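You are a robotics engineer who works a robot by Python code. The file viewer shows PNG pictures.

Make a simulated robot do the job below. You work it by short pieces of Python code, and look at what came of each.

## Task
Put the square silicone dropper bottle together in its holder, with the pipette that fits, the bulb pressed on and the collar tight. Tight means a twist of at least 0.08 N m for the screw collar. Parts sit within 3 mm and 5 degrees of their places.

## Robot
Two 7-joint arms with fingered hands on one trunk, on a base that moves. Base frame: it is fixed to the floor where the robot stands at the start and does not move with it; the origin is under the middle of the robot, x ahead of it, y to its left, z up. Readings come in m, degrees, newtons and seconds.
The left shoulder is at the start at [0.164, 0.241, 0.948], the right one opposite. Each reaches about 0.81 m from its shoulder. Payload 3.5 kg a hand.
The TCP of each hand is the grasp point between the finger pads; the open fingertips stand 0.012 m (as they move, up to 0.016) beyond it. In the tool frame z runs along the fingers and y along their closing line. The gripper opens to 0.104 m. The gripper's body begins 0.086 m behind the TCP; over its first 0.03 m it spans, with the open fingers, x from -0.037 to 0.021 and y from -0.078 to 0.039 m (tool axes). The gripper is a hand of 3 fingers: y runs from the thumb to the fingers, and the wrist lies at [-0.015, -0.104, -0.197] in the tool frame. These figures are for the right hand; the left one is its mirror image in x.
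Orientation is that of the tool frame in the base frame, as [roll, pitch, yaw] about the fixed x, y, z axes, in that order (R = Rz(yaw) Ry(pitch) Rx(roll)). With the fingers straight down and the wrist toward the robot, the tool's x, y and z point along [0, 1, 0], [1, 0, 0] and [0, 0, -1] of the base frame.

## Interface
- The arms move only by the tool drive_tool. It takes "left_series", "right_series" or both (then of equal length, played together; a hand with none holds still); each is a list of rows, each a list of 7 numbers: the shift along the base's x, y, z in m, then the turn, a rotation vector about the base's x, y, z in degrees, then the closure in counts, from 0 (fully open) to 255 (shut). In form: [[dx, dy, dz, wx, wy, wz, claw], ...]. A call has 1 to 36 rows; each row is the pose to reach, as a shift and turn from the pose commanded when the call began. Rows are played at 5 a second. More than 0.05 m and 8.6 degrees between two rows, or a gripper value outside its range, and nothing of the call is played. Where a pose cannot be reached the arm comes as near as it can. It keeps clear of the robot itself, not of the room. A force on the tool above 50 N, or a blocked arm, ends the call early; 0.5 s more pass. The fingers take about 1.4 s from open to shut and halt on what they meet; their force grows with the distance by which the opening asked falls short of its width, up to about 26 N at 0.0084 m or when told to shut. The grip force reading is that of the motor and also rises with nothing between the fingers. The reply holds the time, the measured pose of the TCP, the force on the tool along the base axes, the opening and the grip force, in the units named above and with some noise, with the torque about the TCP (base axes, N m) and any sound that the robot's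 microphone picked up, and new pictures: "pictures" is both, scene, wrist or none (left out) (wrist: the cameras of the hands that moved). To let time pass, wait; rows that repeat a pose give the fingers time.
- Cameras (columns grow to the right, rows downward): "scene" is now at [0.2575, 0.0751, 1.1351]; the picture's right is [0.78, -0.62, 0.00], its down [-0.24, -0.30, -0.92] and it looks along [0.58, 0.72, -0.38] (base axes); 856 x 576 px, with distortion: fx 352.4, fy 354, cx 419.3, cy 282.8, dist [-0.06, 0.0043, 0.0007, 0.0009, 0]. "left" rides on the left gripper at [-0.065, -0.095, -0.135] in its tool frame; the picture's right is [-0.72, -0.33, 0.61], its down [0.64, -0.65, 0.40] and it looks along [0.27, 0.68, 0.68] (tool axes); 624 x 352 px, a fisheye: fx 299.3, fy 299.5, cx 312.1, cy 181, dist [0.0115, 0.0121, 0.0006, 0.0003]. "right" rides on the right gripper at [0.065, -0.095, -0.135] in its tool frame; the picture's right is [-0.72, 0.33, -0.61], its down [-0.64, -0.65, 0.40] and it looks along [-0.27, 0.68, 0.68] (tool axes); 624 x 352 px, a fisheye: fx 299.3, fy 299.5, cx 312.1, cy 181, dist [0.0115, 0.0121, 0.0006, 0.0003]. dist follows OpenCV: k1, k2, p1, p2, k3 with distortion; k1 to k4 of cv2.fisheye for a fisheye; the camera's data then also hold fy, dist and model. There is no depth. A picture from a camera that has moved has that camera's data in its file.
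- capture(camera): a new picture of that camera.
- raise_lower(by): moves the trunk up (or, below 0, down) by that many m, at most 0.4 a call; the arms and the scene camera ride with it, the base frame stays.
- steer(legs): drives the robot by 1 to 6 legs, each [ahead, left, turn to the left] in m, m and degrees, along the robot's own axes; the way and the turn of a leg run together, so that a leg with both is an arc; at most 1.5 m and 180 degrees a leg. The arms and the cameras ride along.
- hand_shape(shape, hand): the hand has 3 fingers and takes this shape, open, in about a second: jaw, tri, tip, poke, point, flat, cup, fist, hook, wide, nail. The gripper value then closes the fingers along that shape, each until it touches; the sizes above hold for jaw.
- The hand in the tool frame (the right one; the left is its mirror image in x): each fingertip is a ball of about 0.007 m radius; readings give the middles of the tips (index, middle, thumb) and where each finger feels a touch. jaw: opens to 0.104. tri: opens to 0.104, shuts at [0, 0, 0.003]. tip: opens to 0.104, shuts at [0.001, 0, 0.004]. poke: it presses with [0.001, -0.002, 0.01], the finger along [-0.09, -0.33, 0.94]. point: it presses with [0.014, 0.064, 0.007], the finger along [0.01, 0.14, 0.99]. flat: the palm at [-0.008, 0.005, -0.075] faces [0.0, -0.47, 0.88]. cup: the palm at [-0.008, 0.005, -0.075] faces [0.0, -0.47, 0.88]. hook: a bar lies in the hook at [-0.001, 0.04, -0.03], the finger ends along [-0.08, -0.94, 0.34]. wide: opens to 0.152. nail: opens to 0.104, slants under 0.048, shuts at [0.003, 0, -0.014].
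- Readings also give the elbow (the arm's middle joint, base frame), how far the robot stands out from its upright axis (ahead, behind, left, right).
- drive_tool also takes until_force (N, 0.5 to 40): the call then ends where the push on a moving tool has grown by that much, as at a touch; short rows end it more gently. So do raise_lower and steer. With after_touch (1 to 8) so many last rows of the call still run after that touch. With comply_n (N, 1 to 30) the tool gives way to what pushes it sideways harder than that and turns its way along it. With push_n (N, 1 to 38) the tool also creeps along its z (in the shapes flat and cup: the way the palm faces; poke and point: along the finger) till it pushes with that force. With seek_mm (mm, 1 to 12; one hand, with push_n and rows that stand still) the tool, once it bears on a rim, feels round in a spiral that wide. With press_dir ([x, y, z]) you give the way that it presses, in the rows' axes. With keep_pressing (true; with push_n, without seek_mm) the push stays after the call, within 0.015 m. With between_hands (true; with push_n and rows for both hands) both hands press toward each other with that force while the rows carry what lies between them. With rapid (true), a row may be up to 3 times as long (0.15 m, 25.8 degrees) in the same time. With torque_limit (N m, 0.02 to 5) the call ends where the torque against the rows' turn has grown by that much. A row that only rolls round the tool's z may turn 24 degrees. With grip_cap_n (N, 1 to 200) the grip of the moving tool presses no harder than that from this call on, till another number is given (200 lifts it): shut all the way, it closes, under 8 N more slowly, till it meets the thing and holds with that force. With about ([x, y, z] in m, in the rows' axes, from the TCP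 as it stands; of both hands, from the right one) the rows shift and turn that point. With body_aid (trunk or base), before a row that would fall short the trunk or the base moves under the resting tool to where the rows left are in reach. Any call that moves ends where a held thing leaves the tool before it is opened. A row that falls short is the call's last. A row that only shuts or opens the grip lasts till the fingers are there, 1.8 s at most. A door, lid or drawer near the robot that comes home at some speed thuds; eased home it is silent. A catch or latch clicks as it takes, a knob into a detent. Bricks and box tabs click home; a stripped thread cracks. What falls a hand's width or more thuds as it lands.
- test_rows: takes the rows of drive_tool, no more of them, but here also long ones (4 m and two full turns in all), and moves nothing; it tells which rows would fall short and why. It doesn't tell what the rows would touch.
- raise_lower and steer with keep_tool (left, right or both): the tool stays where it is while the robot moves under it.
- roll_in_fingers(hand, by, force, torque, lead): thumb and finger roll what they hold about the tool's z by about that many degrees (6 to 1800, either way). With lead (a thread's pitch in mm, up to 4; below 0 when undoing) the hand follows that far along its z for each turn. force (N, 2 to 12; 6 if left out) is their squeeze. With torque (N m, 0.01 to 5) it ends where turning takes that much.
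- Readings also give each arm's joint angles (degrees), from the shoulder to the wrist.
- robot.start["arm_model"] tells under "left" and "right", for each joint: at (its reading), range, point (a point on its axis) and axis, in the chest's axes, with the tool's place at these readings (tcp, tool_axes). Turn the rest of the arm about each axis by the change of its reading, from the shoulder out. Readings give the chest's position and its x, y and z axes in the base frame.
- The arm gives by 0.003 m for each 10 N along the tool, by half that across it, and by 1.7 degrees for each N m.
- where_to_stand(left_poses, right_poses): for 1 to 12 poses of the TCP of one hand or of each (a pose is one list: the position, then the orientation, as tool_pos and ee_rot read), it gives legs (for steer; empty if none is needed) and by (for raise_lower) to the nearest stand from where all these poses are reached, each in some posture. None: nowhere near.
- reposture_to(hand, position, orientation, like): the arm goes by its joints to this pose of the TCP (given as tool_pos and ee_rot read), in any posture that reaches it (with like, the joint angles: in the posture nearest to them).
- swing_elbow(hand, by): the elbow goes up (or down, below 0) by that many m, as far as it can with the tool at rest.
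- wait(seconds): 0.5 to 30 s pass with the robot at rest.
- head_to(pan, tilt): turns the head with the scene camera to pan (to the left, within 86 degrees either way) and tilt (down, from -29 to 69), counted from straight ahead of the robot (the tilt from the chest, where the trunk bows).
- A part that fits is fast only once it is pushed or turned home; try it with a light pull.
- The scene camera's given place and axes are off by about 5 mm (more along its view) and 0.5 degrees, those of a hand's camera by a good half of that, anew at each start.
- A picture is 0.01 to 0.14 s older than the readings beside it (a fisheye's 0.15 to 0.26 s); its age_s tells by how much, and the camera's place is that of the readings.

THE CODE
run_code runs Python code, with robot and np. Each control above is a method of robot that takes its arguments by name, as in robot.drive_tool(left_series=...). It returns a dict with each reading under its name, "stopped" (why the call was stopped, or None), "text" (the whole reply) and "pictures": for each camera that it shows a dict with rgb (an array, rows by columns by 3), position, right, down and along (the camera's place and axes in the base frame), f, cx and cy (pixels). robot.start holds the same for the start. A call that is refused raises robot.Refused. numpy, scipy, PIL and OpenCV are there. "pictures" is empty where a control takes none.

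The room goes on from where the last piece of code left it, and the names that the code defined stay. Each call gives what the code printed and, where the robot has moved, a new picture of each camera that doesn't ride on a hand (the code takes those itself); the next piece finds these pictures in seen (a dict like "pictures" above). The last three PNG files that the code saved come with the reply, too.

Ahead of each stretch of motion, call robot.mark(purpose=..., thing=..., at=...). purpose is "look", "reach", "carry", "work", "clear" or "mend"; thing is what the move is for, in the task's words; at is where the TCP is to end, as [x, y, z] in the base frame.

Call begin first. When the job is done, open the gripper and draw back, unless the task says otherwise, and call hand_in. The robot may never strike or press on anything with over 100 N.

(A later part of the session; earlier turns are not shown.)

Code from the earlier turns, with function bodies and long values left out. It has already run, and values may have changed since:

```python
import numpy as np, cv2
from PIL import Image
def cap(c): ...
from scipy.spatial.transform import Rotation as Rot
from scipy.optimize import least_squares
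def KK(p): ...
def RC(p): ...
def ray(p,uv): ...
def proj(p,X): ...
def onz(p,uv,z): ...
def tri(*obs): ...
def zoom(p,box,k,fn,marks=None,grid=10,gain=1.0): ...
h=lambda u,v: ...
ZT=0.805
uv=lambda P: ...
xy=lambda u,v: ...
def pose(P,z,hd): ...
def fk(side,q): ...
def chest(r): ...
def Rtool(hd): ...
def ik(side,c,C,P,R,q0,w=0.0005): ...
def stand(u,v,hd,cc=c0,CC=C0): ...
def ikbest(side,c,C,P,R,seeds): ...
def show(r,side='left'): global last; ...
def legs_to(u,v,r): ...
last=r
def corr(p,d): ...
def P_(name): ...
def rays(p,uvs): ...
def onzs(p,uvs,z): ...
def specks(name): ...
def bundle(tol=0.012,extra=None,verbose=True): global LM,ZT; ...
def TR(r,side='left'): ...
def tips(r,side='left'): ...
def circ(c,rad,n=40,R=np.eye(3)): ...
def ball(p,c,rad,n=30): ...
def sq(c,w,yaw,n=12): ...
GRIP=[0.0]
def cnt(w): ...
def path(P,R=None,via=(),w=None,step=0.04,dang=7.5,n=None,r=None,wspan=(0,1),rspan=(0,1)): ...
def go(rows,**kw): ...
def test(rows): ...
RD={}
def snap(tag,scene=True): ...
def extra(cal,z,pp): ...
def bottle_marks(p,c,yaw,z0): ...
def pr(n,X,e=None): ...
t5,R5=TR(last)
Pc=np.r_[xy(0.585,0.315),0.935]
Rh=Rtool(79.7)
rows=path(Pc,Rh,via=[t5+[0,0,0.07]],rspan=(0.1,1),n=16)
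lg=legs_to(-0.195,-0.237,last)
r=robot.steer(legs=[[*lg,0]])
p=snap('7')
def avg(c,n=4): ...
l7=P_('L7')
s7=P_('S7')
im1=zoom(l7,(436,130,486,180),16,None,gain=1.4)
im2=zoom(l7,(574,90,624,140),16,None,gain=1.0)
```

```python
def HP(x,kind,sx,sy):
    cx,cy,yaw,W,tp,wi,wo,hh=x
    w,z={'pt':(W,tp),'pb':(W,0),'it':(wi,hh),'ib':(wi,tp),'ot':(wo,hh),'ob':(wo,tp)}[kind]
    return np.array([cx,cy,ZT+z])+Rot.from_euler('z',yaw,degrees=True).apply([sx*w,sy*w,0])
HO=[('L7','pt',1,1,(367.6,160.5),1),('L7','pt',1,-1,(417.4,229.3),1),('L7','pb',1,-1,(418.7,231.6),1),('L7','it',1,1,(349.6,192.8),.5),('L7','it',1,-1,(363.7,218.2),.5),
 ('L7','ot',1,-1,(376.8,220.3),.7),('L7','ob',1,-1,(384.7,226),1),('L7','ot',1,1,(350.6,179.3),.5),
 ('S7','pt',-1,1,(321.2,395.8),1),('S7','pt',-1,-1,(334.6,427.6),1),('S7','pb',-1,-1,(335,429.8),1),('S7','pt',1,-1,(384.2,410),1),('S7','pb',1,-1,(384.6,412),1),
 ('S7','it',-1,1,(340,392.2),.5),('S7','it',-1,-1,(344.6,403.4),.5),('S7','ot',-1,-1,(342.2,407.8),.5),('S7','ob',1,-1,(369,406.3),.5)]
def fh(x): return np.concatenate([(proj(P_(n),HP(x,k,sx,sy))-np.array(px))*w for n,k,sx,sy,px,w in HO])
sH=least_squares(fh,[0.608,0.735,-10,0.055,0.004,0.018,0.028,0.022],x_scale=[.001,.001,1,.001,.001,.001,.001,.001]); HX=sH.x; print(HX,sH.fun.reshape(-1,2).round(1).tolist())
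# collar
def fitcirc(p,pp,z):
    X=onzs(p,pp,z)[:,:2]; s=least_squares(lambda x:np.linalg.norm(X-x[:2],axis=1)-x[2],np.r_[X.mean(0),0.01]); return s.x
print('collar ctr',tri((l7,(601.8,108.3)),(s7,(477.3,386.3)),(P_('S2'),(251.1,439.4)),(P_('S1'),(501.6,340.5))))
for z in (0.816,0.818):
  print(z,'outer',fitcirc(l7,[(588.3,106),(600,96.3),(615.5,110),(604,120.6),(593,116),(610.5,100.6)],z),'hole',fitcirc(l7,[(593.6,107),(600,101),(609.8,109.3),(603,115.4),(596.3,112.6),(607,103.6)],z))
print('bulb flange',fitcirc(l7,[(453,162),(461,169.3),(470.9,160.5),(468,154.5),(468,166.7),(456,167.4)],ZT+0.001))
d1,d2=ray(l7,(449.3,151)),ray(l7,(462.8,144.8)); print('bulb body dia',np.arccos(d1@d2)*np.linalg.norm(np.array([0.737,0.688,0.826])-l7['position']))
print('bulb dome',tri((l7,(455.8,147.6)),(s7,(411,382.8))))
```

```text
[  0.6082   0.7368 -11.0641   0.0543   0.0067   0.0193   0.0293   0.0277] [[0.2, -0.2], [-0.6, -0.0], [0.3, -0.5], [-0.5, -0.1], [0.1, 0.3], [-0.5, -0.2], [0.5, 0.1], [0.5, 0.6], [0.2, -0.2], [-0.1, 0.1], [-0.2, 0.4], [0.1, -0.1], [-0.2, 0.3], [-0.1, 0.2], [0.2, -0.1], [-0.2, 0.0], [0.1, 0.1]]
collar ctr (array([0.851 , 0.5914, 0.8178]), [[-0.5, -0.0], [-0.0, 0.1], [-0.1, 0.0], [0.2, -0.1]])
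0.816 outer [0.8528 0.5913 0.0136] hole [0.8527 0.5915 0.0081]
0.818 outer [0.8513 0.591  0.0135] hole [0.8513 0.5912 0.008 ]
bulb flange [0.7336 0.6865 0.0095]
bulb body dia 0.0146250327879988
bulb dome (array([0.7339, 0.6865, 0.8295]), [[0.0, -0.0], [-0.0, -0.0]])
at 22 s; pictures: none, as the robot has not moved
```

```python
t7,R7=TR(RD['7'])
bt=np.array([0.0012,-0.0025,0.0525])
def held_marks(p,t,R,bt,w=0.033):
    c=t+R@bt; yaw=np.degrees(np.arctan2(R[1,0],R[0,0]))
    return np.vstack([proj(p,sq(c,w,yaw,8)),proj(p,sq(c+[0,0,.062],w,yaw,8)),proj(p,circ(c+[0,0,0.0845],.0095,20))])
def hold_marks(p):
    return np.vstack([proj(p,sq([*HX[:2],ZT+z],2*w,HX[2],8)) for w,z in((HX[3],HX[4]),(HX[5],HX[7]),(HX[6],HX[7]),(HX[5],HX[4]))])
zoom(l7,(270,150,430,300),7,'a.png',gain=1.7,marks=np.vstack([held_marks(l7,t7,R7,bt),hold_marks(l7)]))
zoom(s7,(315,340,405,435),11,'b.png',gain=1.8,marks=np.vstack([held_marks(s7,t7,R7,bt),hold_marks(s7)]))
```

```text
at 22 s; pictures: a.png, b.png
```

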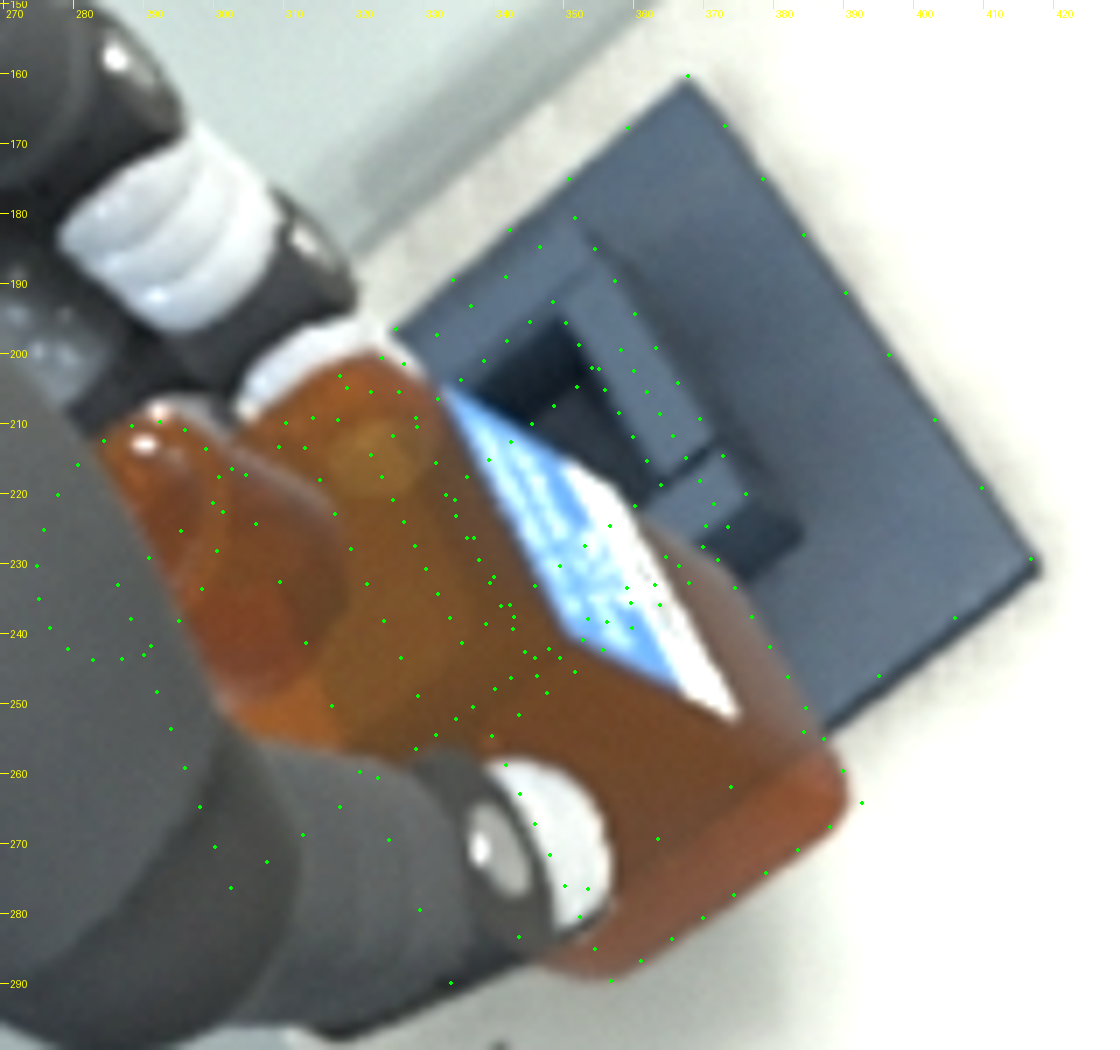

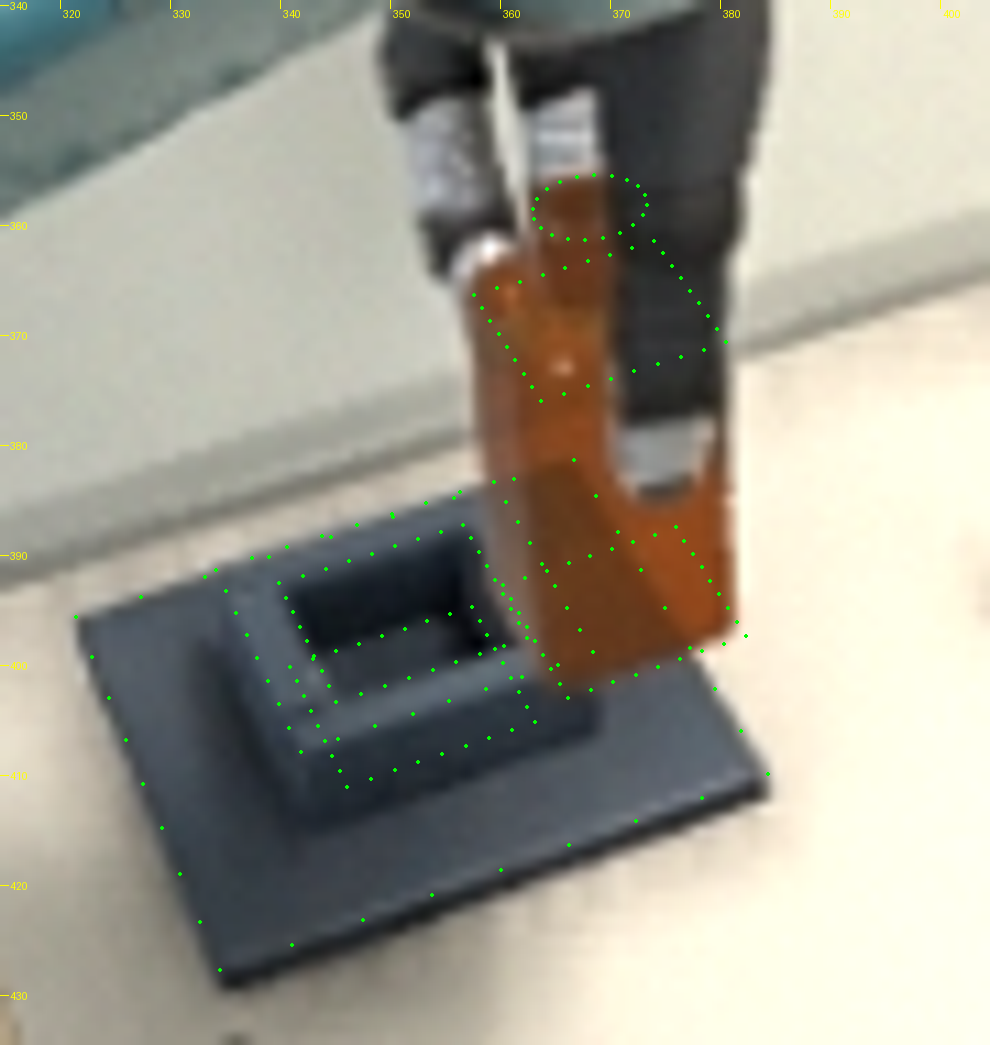

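```python
Rh=Rtool(90+HX[2]); Ph=np.r_[HX[:2],ZT+HX[4]]-Rh@bt; print(Ph)
robot.mark(purpose='carry',thing='bottle',at=Ph.tolist())
rows=path(np.r_[Ph[:2],0.890],Rh,via=[np.r_[Ph[:2],0.93]],n=7); test(rows)
go(rows); l=snap('8'); s=P_('S8'); t,R=TR(last); print('bottle bottom',t+R@bt)
zoom(l,(270,150,450,330),6,'a.png',gain=1.7,marks=np.vstack([held_marks(l,t,R,bt)[:32],hold_marks(l)[:96]]))
zoom(s,(315,340,405,435),11,'b.png',gain=1.8,marks=np.vstack([held_marks(s,t,R,bt)[:32],hold_marks(s)[:96]]))
```

```text
[0.6098 0.7391 0.8606]
7 rows: every row is in reach
stopped None | clock 23.5 | tool_pos [0.609, 0.7387, 0.8905] | ee_rot [-179.8, 0.1, 168.8] | force [0.3, 0.5, -0.4] | ft_torque [0.0, 0.0, 0.03] | gripper_width 0.029 | finger_force 11.8 | joint angles [6.9, 67.6, 13.7, 95.1, 32.2, -92.4, 73.7] | elbow [0.3004, 0.6114, 1.0422]
   left_touch [[-0.0052, 0.0153, 0.0034], [0.0111, 0.0143, 0.004], [0.0014, -0.0214, 0.0027]]
bottle bottom [0.6074 0.7363 0.838 ]
at 24 s; pictures: scene, a.png, b.png
```

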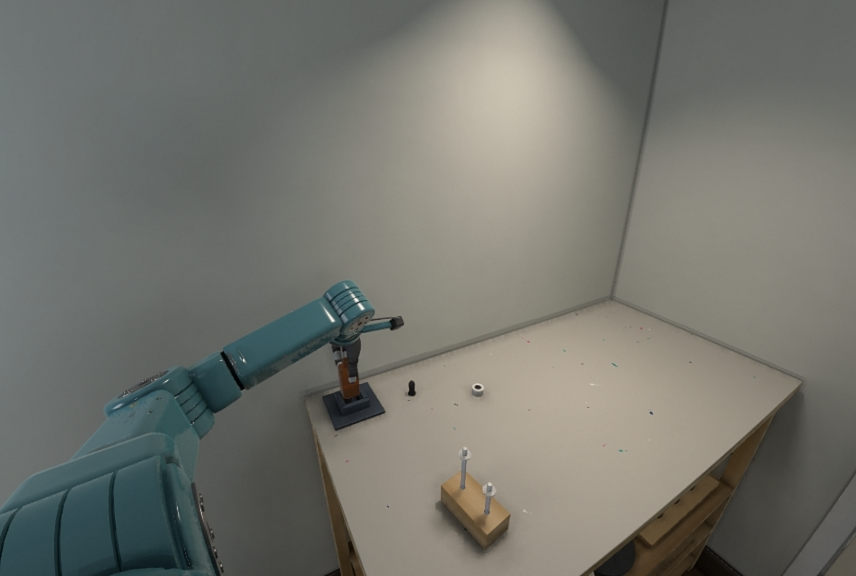

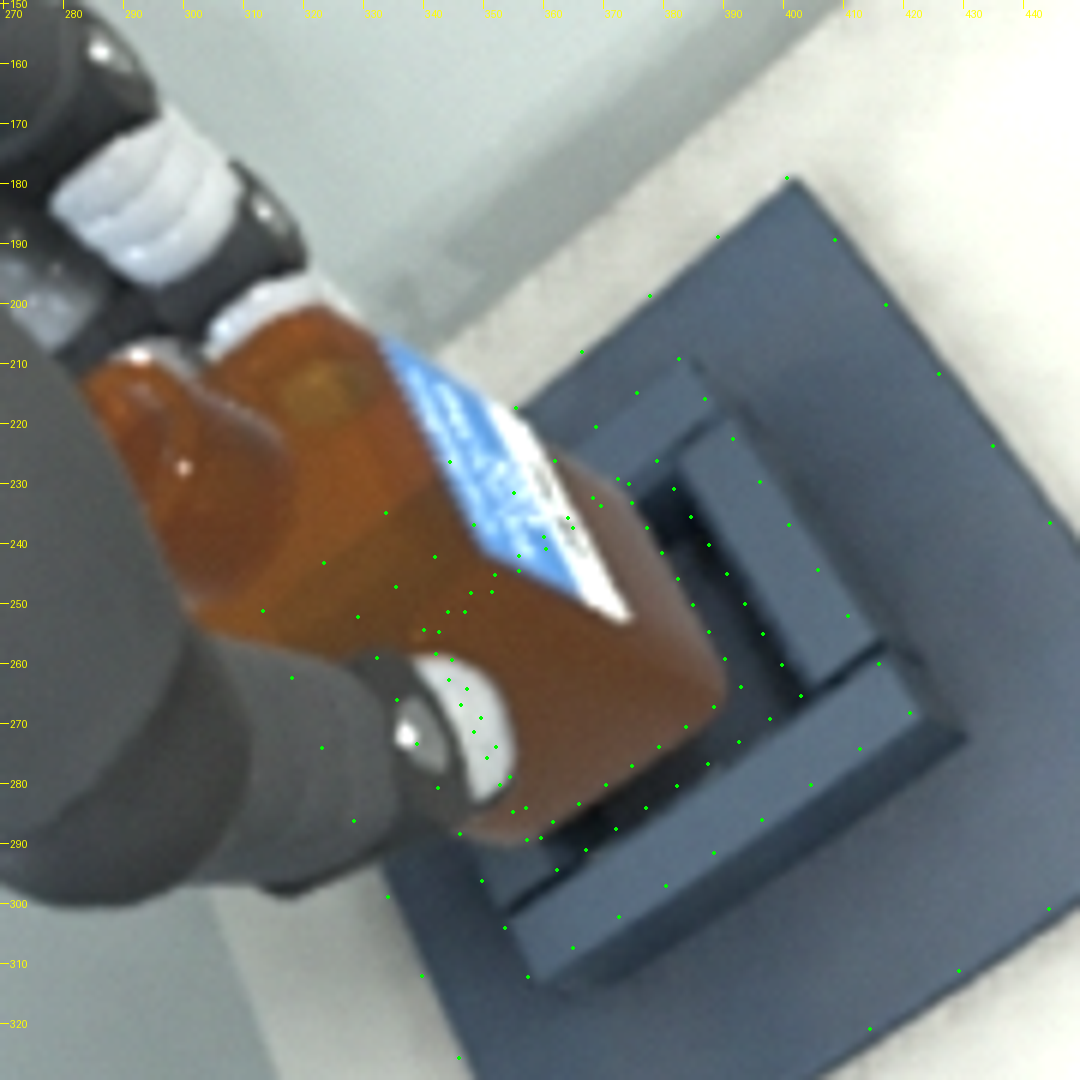

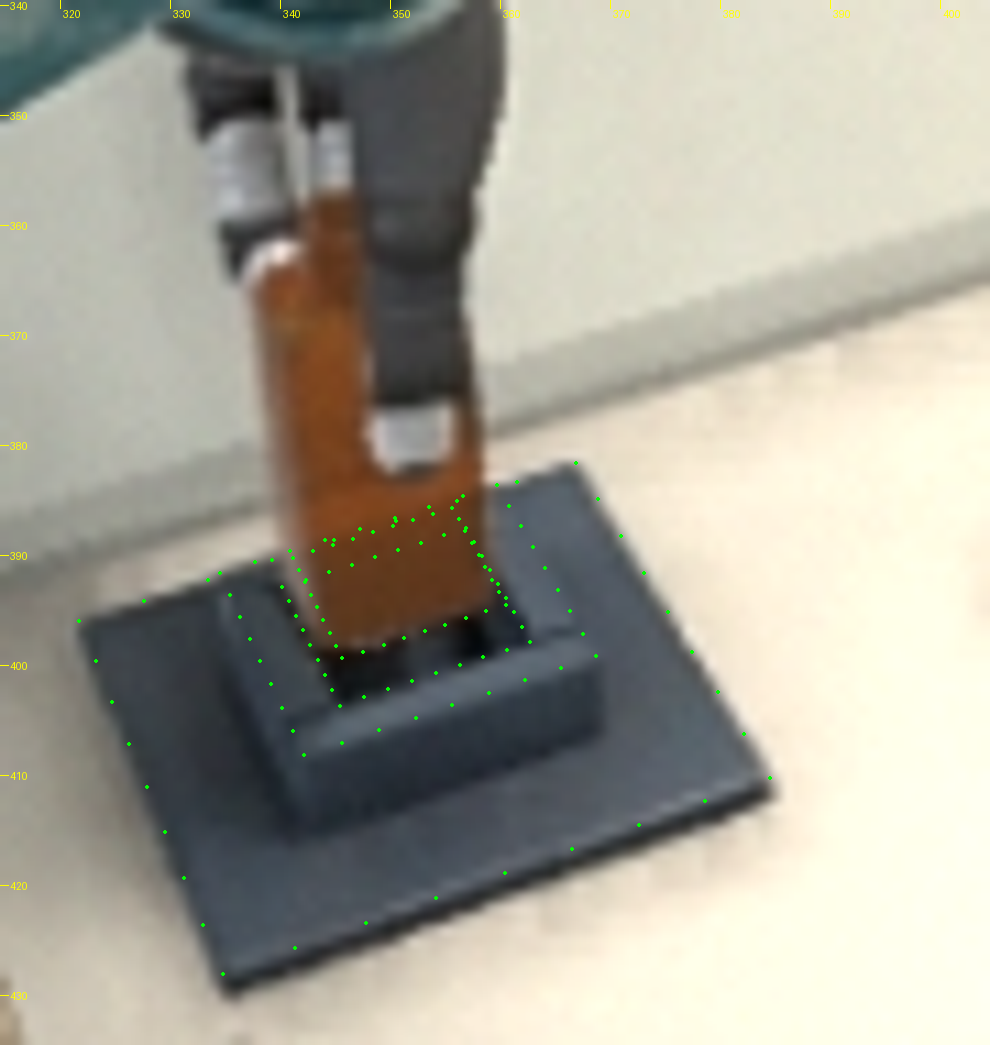

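```python
t,R=TR(last)
rows=[[0.0013*min(1,k/1.5),0.0002,-0.0042*k,0,0,0,255] for k in range(1,9)]
r=go(rows,until_force=4); print(r['text'].split('right_tool_pos')[0][-500:])
l=snap('9'); s=P_('S9'); t,R=TR(last); print('bottle bottom',t+R@bt)
zoom(l,(270,150,450,330),6,'a.png',gain=1.7)
zoom(s,(315,340,405,435),11,'b.png',gain=1.8)
```

```text
stopped stopped in row 8 (left hand): the force on the tool changed by as much as was asked; the commanded pose now lies on the row's line, as far along as the tool got | clock 25.8 | tool_pos [0.6104, 0.7393, 0.8605] | ee_rot [-179.9, 0.1, 168.8] | force [-0.1, 0.2, 1.4] | ft_torque [0.02, 0.0, -0.02] | gripper_width 0.0289 | finger_force 11.8 | joint angles [6.4, 66.3, 10.8, 93.5, 30.7, -88.8, 75.6] | elbow [0.3006, 0.6062, 1.0331]
   left_touch [[-0.0052, 0.0147, 0.0039], [0.011, 0.0153, 0.0039], [-0.0002, -0.0211, 0.002]]
ck: 25.8
left_tool_pos: [0.6104, 0.7393, 0.8605]
left_ee_rot: [-179.9, 0.1, 168.8]
left_force: [-0.1, 0.2, 1.4]
left_ft_torque: [0.02, 0.0, -0.02]
left_gripper_width: 0.0289
left_finger_force: 11.8
left_shape: jaw
left_fingertips: [[-0.0056, 0.019, 0.0048], [0.0106, 0.02, 0.004], [-0.0002, -0.0259, 0.0033]]
left_touch: [[-0.0052, 0.0147, 0.0039], [0.011, 0.0153, 0.0039], [-0.0002, -0.0211, 0.002]]
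left_joint angles: [6.4, 66.3, 10.8, 93.5, 30.7, -88.8, 75.6]
left_elbow: [0.3006, 0.6062, 1.0331]

bottle bottom [0.6088 0.737  0.808 ]
at 26 s; pictures: scene, a.png, b.png
```

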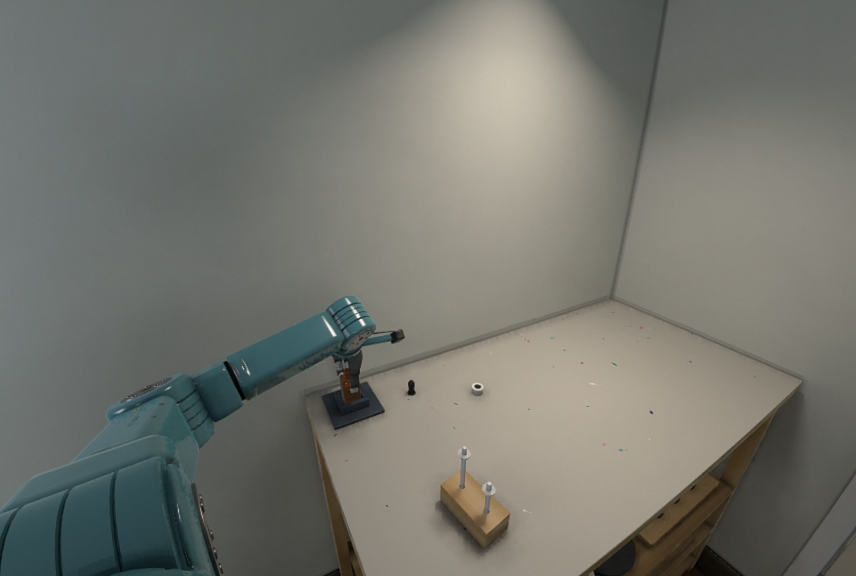

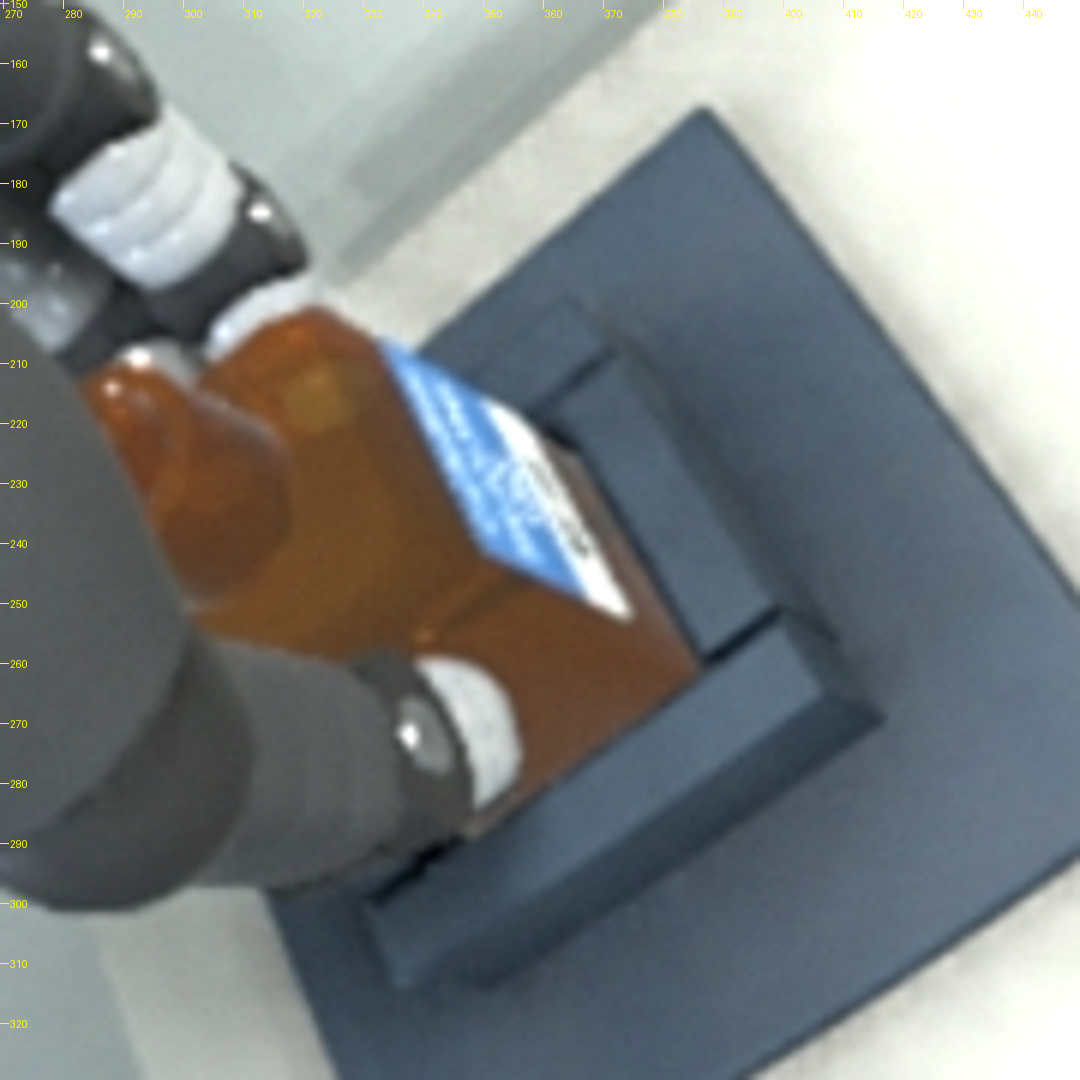

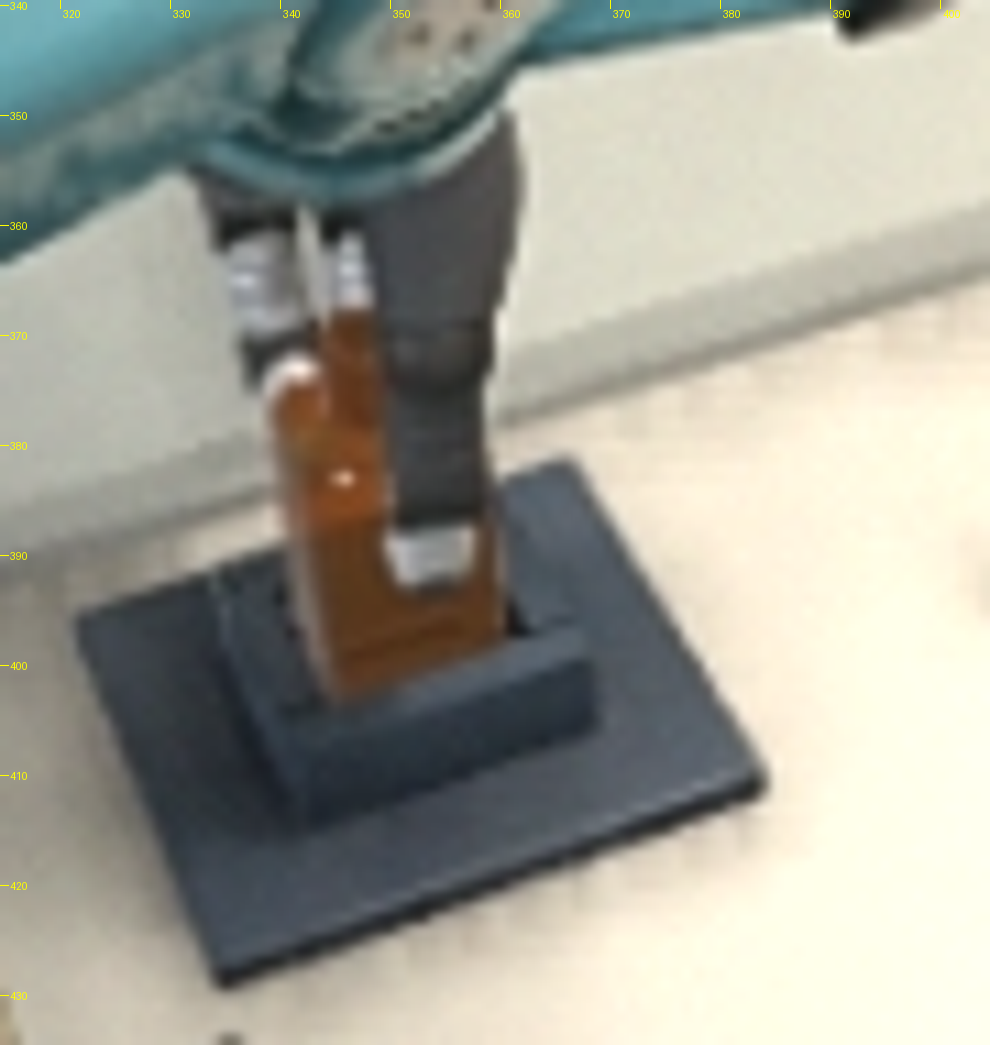

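```python
t,R=TR(last)
robot.mark(purpose='clear',thing='bottle',at=(t+[0,0,0.062]).tolist())
g=cnt(0.05)
rows=[[0,0,0,0,0,0,g]]+[[0,-0.002*min(1,k),z,0,0,0,g] for k,z in enumerate((0.006,0.02,0.038,0.054,0.062),1)]
go(rows); l=snap('10'); s=P_('S10')
NK=np.array([0.6088,0.737,0.8925])
zoom(l,(290,170,450,330),6,'a.png',gain=1.7,marks=proj(l,circ(NK,.0095,20)))
zoom(s,(315,340,405,435),11,'b.png',gain=1.8,marks=proj(s,circ(NK,.0095,20)))
zoom(s,(435,440,515,550),10,'c.png',gain=1.2)
```

```text
stopped None | clock 28.4 | tool_pos [0.6109, 0.7366, 0.9221] | ee_rot [-179.9, 0.1, 168.8] | force [-0.7, 0.1, 0.4] | ft_torque [-0.01, -0.01, -0.03] | gripper_width 0.0497 | finger_force 0.1 | joint angles [8.6, 70.6, 15.2, 96.3, 35.1, -96.0, 73.0] | elbow [0.3021, 0.6167, 1.0563]
at 28 s; pictures: scene, a.png, b.png, c.png
```

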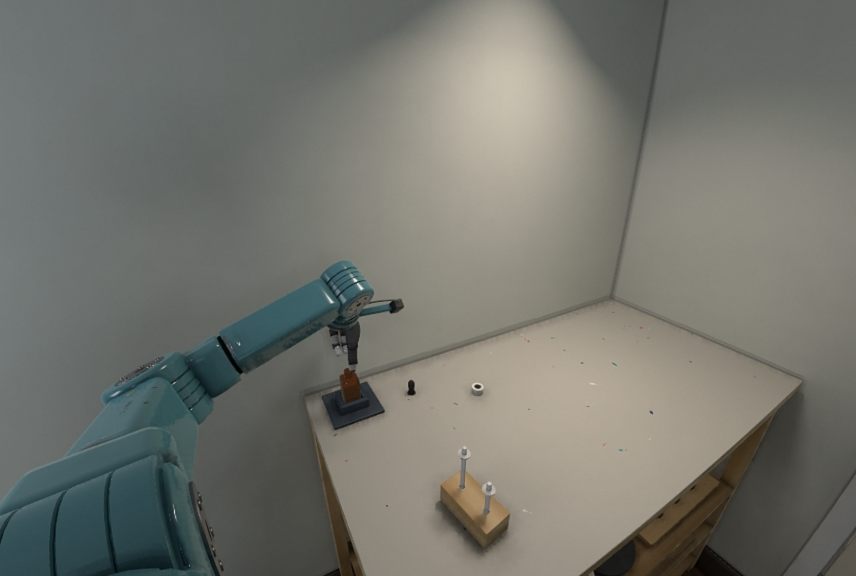

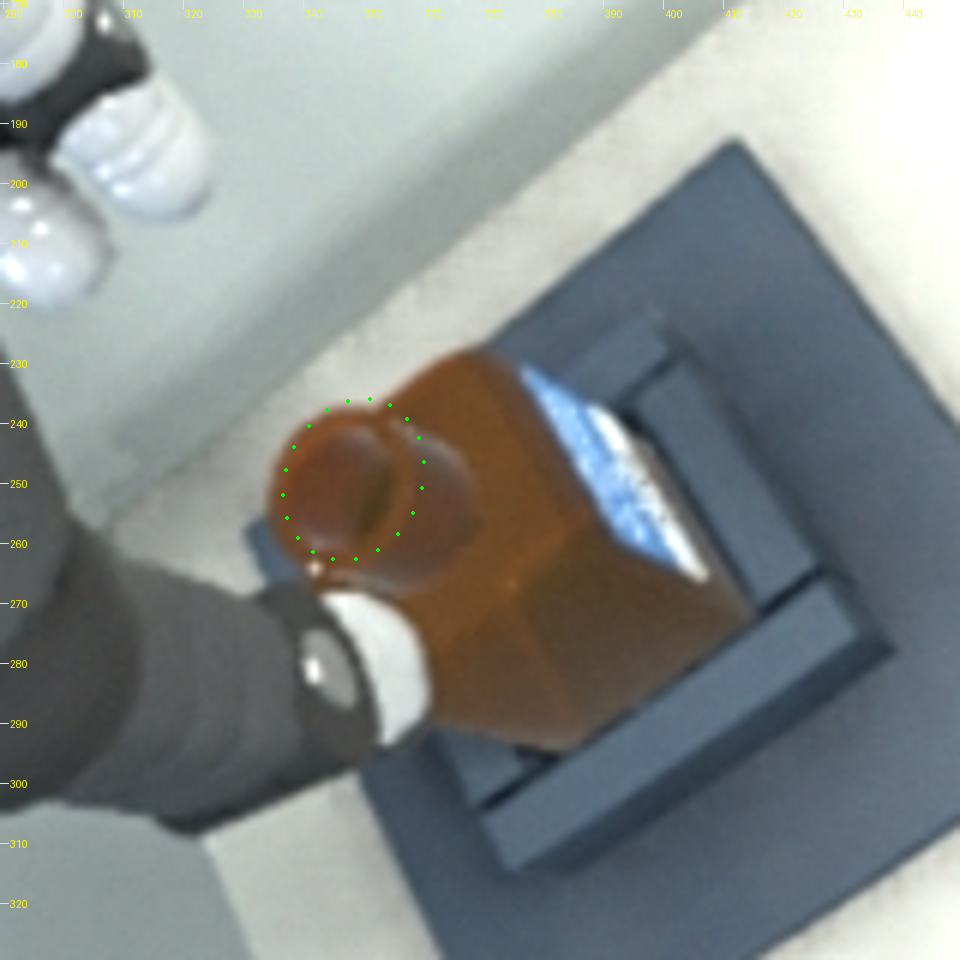

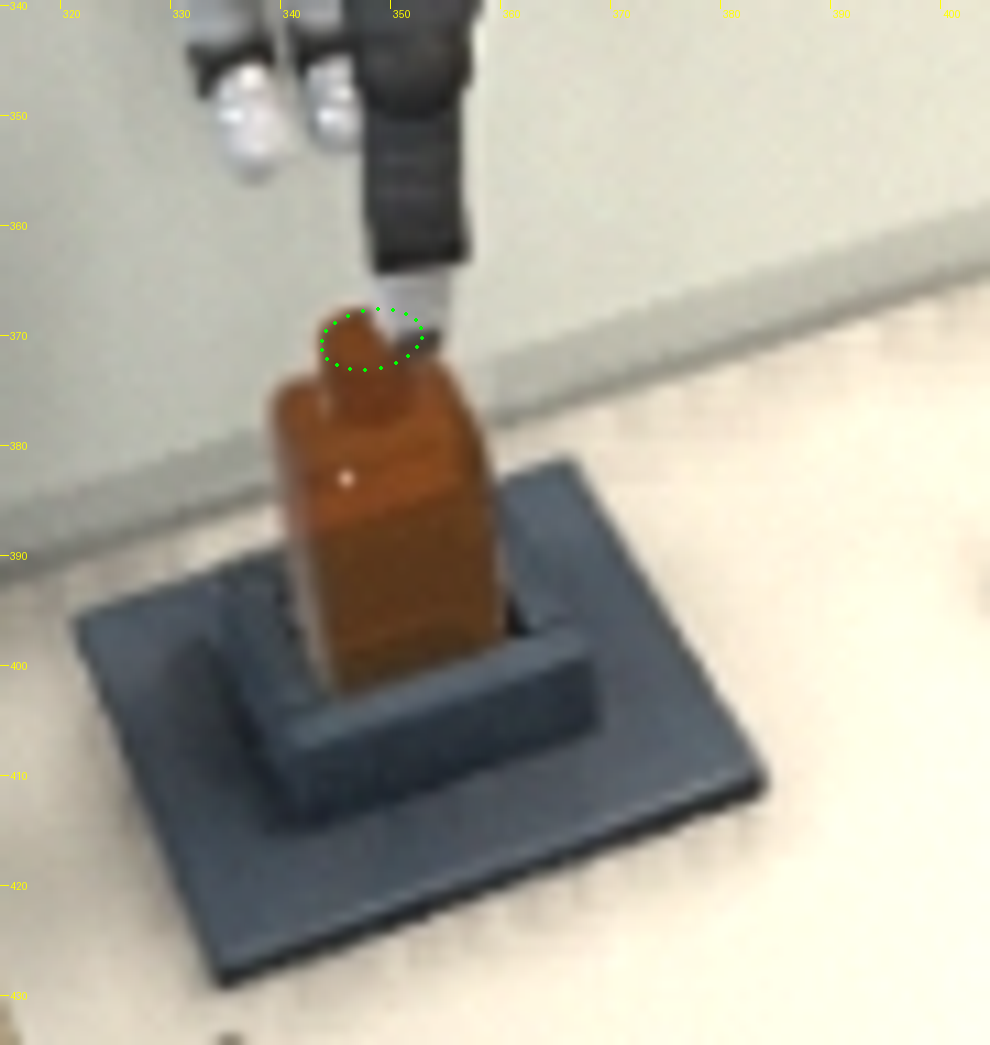

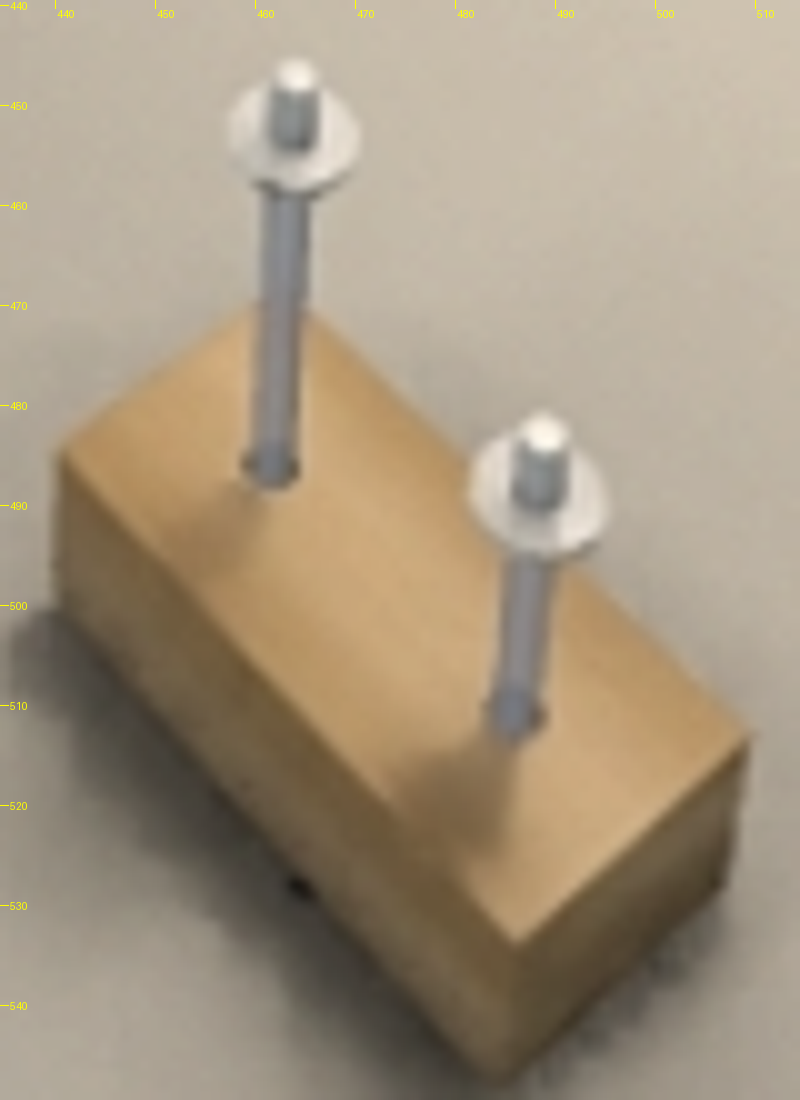

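```python
bundle(0.008,extra,verbose=True)
l=P_('L10'); s=P_('S10'); s0,s1=P_('S0'),P_('S1')
print('mouth',onz(l,(346.6,250.8),ZT+0.0912),tri((l,(346.6,250.8)),(s,(347.9,370.2))))
print('rim',fitcirc(l,[(334.2,252),(341,239.6),(348,237.4),(356,240.8),(358.8,249),(338,261.5)],ZT+0.0912),'bore',fitcirc(l,[(337.4,253),(347,240.4),(355.4,248),(351,259),(344,261.3)],ZT+0.0912))
for n,a0,a1,a2 in [('long top',(468.8,281.8),(502.5,367),(464.1,447.2)),('short top',(492.8,308.6),(522.2,391),(489,482.8)),('long hole',(466.7,330.3),(498.6,401.8),(461.6,486)),('short hole',(490.2,344.2),(518.8,416),(486,511)),
   ('long fl',(468.5,289.7),(501.7,373),(463.9,452.9)),('short fl',(492.4,317),(521.6,397),(488.4,488.7))]:
    print(n,*tri((s0,a0),(s1,a1),(s,a2)))
PT=tri((s0,(492.8,308.6)),(s1,(522.2,391)),(s,(489,482.8)))[0]
Rp=Rtool(-3)
rows=path([PT[0],PT[1],0.945],Rp,via=[[0.615,0.68,0.975],[PT[0],PT[1]+0.03,0.99]],n=16); test(rows)
t,R=TR(last); print((np.array(rows)[:,:3]+t))
```

```text
landmarks 34 {'S0': 11, 'L0': 7, 'R0': 4, 'S1': 15, 'L1': 5, 'S2': 17, 'L2': 9, 'R2': 6, 'L3': 8, 'S3': 13, 'L4': 12, 'S4': 14, 'L5': 11, 'S5': 14, 'L6': 10, 'S6': 15, 'L7': 5, 'S7': 17, 'L8': 3, 'S8': 17, 'L9': 3, 'S9': 21, 'L10': 3, 'S10': 21} med res 0.06 ZT 0.8013 +- 0.0006
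S [-1.7  1.8  2.6] [-0.06  0.07  0.68] sd [0.5 0.6 0.6]
L [-0.8  0.2 -7.1] [-0.11 -0.07  0.43] sd [0.4 0.4 0.5]
R [ 2.9  1.8 -0.4] [ 0.08  0.02 -0.07] sd [1.6 1.4 1.2]
mouth [0.6076 0.7374 0.8925] (array([0.6079, 0.7367, 0.8932]), [[0.3, 0.1], [-0.1, -0.1]])
rim [0.6074 0.7376 0.0098] bore [0.6074 0.7376 0.0074]
long top [0.6308 0.4223 0.9251] [[0.2, -0.0], [-0.0, 0.1], [-0.1, -0.0]]
short top [0.6315 0.3726 0.8978] [[0.2, 0.1], [-0.0, -0.1], [-0.2, 0.0]]
long hole [0.6329 0.4243 0.8374] [[-0.1, 0.3], [0.1, -0.4], [-0.0, 0.2]]
short hole [0.6316 0.3725 0.8366] [[0.1, 0.1], [0.1, -0.1], [-0.1, 0.1]]
long fl [0.6326 0.4239 0.9103] [[0.1, 0.3], [0.1, -0.4], [-0.3, 0.3]]
short fl [0.6332 0.3735 0.8827] [[0.2, 0.2], [-0.1, -0.4], [-0.0, 0.3]]
16 rows: every row is in reach
[[0.6116 0.7263 0.9299]
 [0.6126 0.711  0.9379]
 [0.6139 0.6915 0.9455]
 [0.6153 0.6686 0.9522]
 [0.6169 0.6429 0.9581]
 [0.6186 0.6151 0.9629]
 [0.6203 0.5859 0.9668]
 [0.6221 0.556  0.9695]
 [0.6238 0.526  0.9711]
 [0.6255 0.4966 0.9716]
 [0.627  0.4684 0.9709]
 [0.6284 0.4421 0.9688]
 [0.6296 0.4184 0.9653]
 [0.6306 0.3981 0.9603]
 [0.6312 0.3823 0.9535]
 [0.6315 0.3726 0.945 ]]
at 28 s; pictures: scene
```

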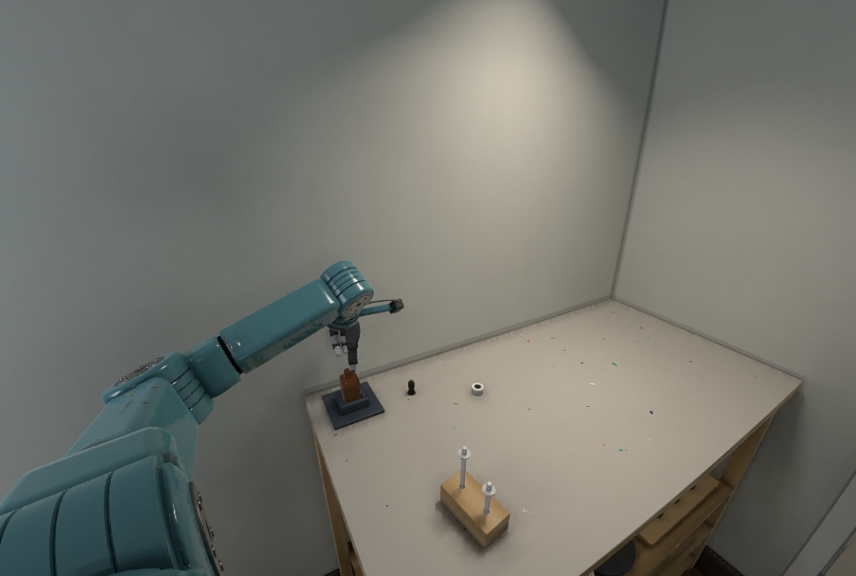

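```python
NK=np.array([0.6076,0.7373,0.8927])
robot.mark(purpose='reach',thing='pipette',at=[PT[0],PT[1],0.896])
go(rows)
r=robot.hand_shape(shape='tip',hand='left'); GRIP[0]=0; show(r); print(r['left_fingertips'])
l=snap('11')
Image.fromarray(l['rgb']).resize((1248,704),Image.LANCZOS).save('l.png')
zoom(l,(250,150,450,352),5,'a.png',marks=np.vstack([proj(l,circ(PT,.0037,12)),proj(l,circ(PT-[0,0,.0135],.0095,20))]+[proj(l,ball(l,t,.007,16)) for t in tips(last)]))
```

```text
stopped None | clock 32.0 | tool_pos [0.6331, 0.3742, 0.946] | ee_rot [-179.9, -0.2, 87.4] | force [-0.1, -1.0, 0.4] | ft_torque [-0.02, 0.01, 0.04] | gripper_width 0.0497 | finger_force 0.1 | joint angles [37.7, 62.9, -20.0, 139.0, 51.4, -91.3, 48.6] | elbow [0.3717, 0.5964, 1.0338]
stopped None | clock 32.9 | tool_pos [0.6331, 0.374, 0.946] | ee_rot [179.9, -0.1, 87.5] | force [-1.1, -0.1, 0.0] | ft_torque [-0.01, 0.01, -0.01] | gripper_width 0.0918 | finger_force 0.1 | joint angles [37.6, 62.9, -19.9, 139.0, 51.4, -91.3, 48.8] | elbow [0.3717, 0.5964, 1.0338]
[[-0.0017, 0.0581, 0.004], [0.0097, -0.0034, -0.0447], [0.0004, -0.0589, 0.002]]
at 33 s; pictures: scene, l.png, a.png
```

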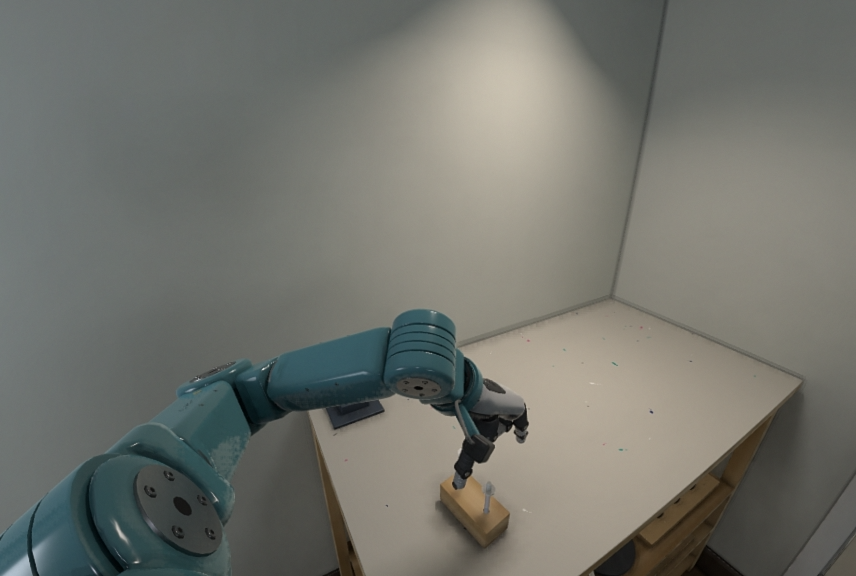

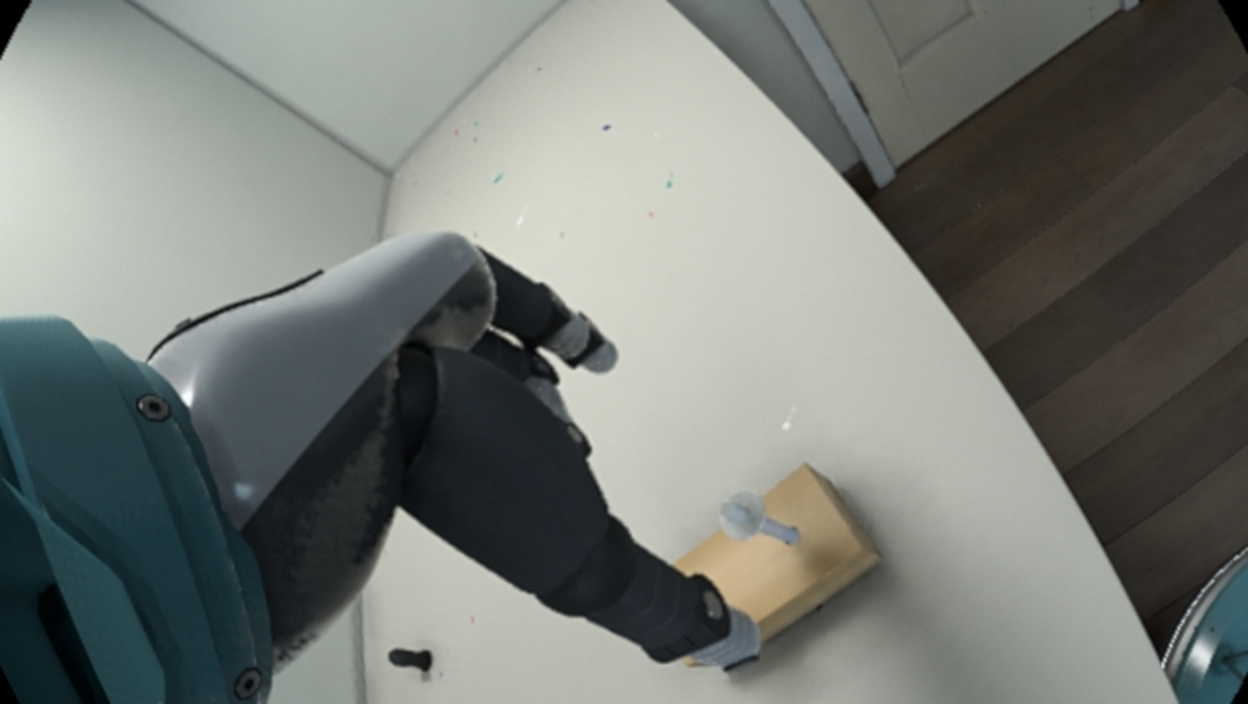

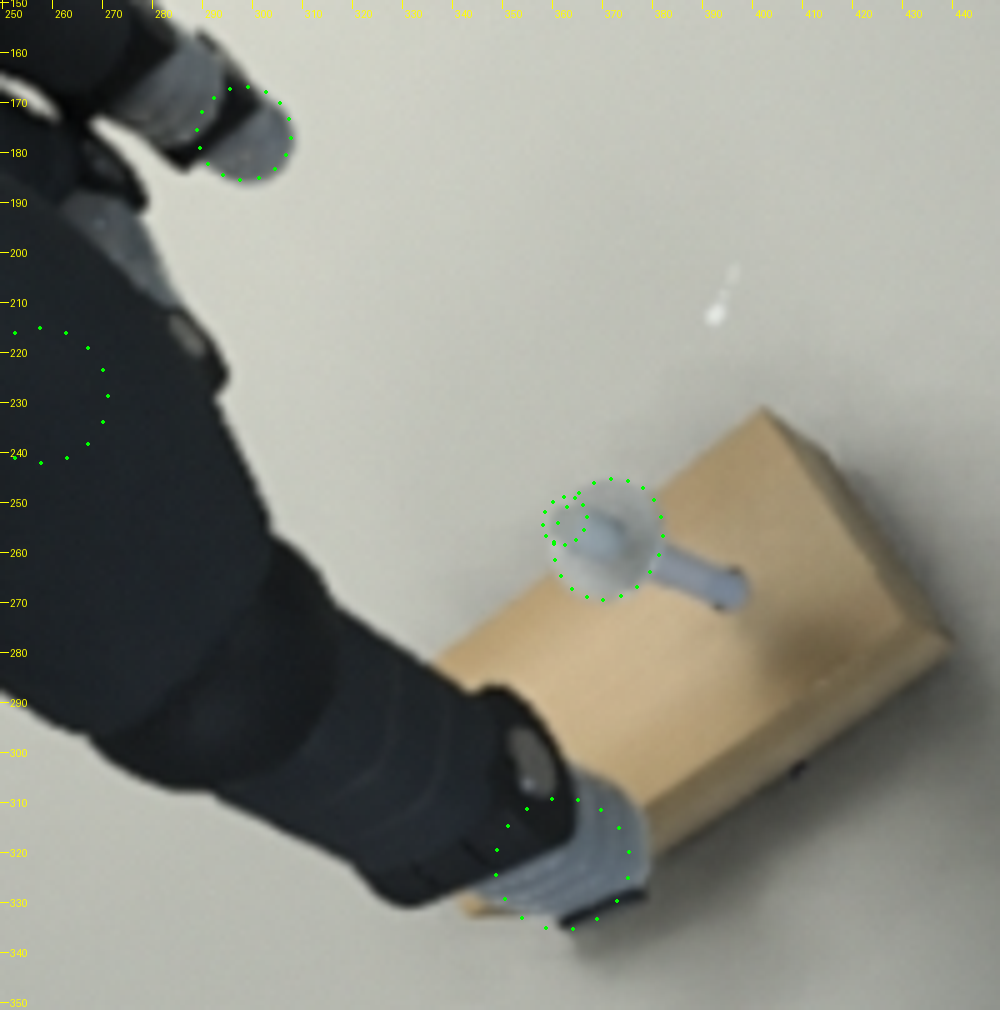

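```python
def totool(p,r,side='left'):
    t,R=TR(r,side); q=dict(p); q['position']=R.T@(p['position']-t)
    for k in('right','down','along'): q[k]=R.T@p[k]
    return q
def onx(q,px,x):
    d=ray(q,px); return q['position']+d*(x-q['position'][0])/d[0]
lt=totool(l,last); print('middle DIP',[onx(lt,(287,216),x) for x in(0,0.002,0.004)],'PIP',onx(lt,(270,181),0.001))
Rp=Rtool(-2.6); Pp=np.array([0.6317,0.3726,0.8955])-Rp@np.array([-0.0006,-0.001,0])
rows=path(Pp,Rp,via=[Pp+[0,0,0.03]],w=0.028,n=7,wspan=(0,0.85))
go(rows); print(last['left_fingertips'])
l=snap('12'); s=P_('S12')
zoom(l,(270,170,410,310),7,'a.png',marks=np.vstack([proj(l,circ(PT,.0037,12)),proj(l,circ(PT-[0,0,.0135],.0095,20))]+[proj(l,ball(l,t,.007,16)) for t in tips(last)]),gain=1.3)
zoom(s,(440,420,540,520),10,'b.png',gain=1.6)
```

```text
middle DIP [array([ 0.    ,  0.0046, -0.0287]), array([ 0.002 ,  0.0077, -0.0254]), array([ 0.004 ,  0.0108, -0.0221])] PIP [ 0.001   0.0338 -0.0313]
stopped None | clock 37.0 | tool_pos [0.6319, 0.3732, 0.8949] | ee_rot [179.9, -0.1, 87.1] | force [-0.4, -0.3, 0.3] | ft_torque [-0.02, 0.0, 0.0] | gripper_width 0.0301 | finger_force 4.8 | joint angles [27.9, 63.5, -22.0, 137.7, 42.9, -82.6, 48.5] | elbow [0.348, 0.5953, 1.0213]
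[[0.0005, 0.0213, 0.0045], [0.0088, -0.0036, -0.047], [-0.0009, -0.0233, 0.0027]]
at 37 s; pictures: scene, a.png, b.png
```

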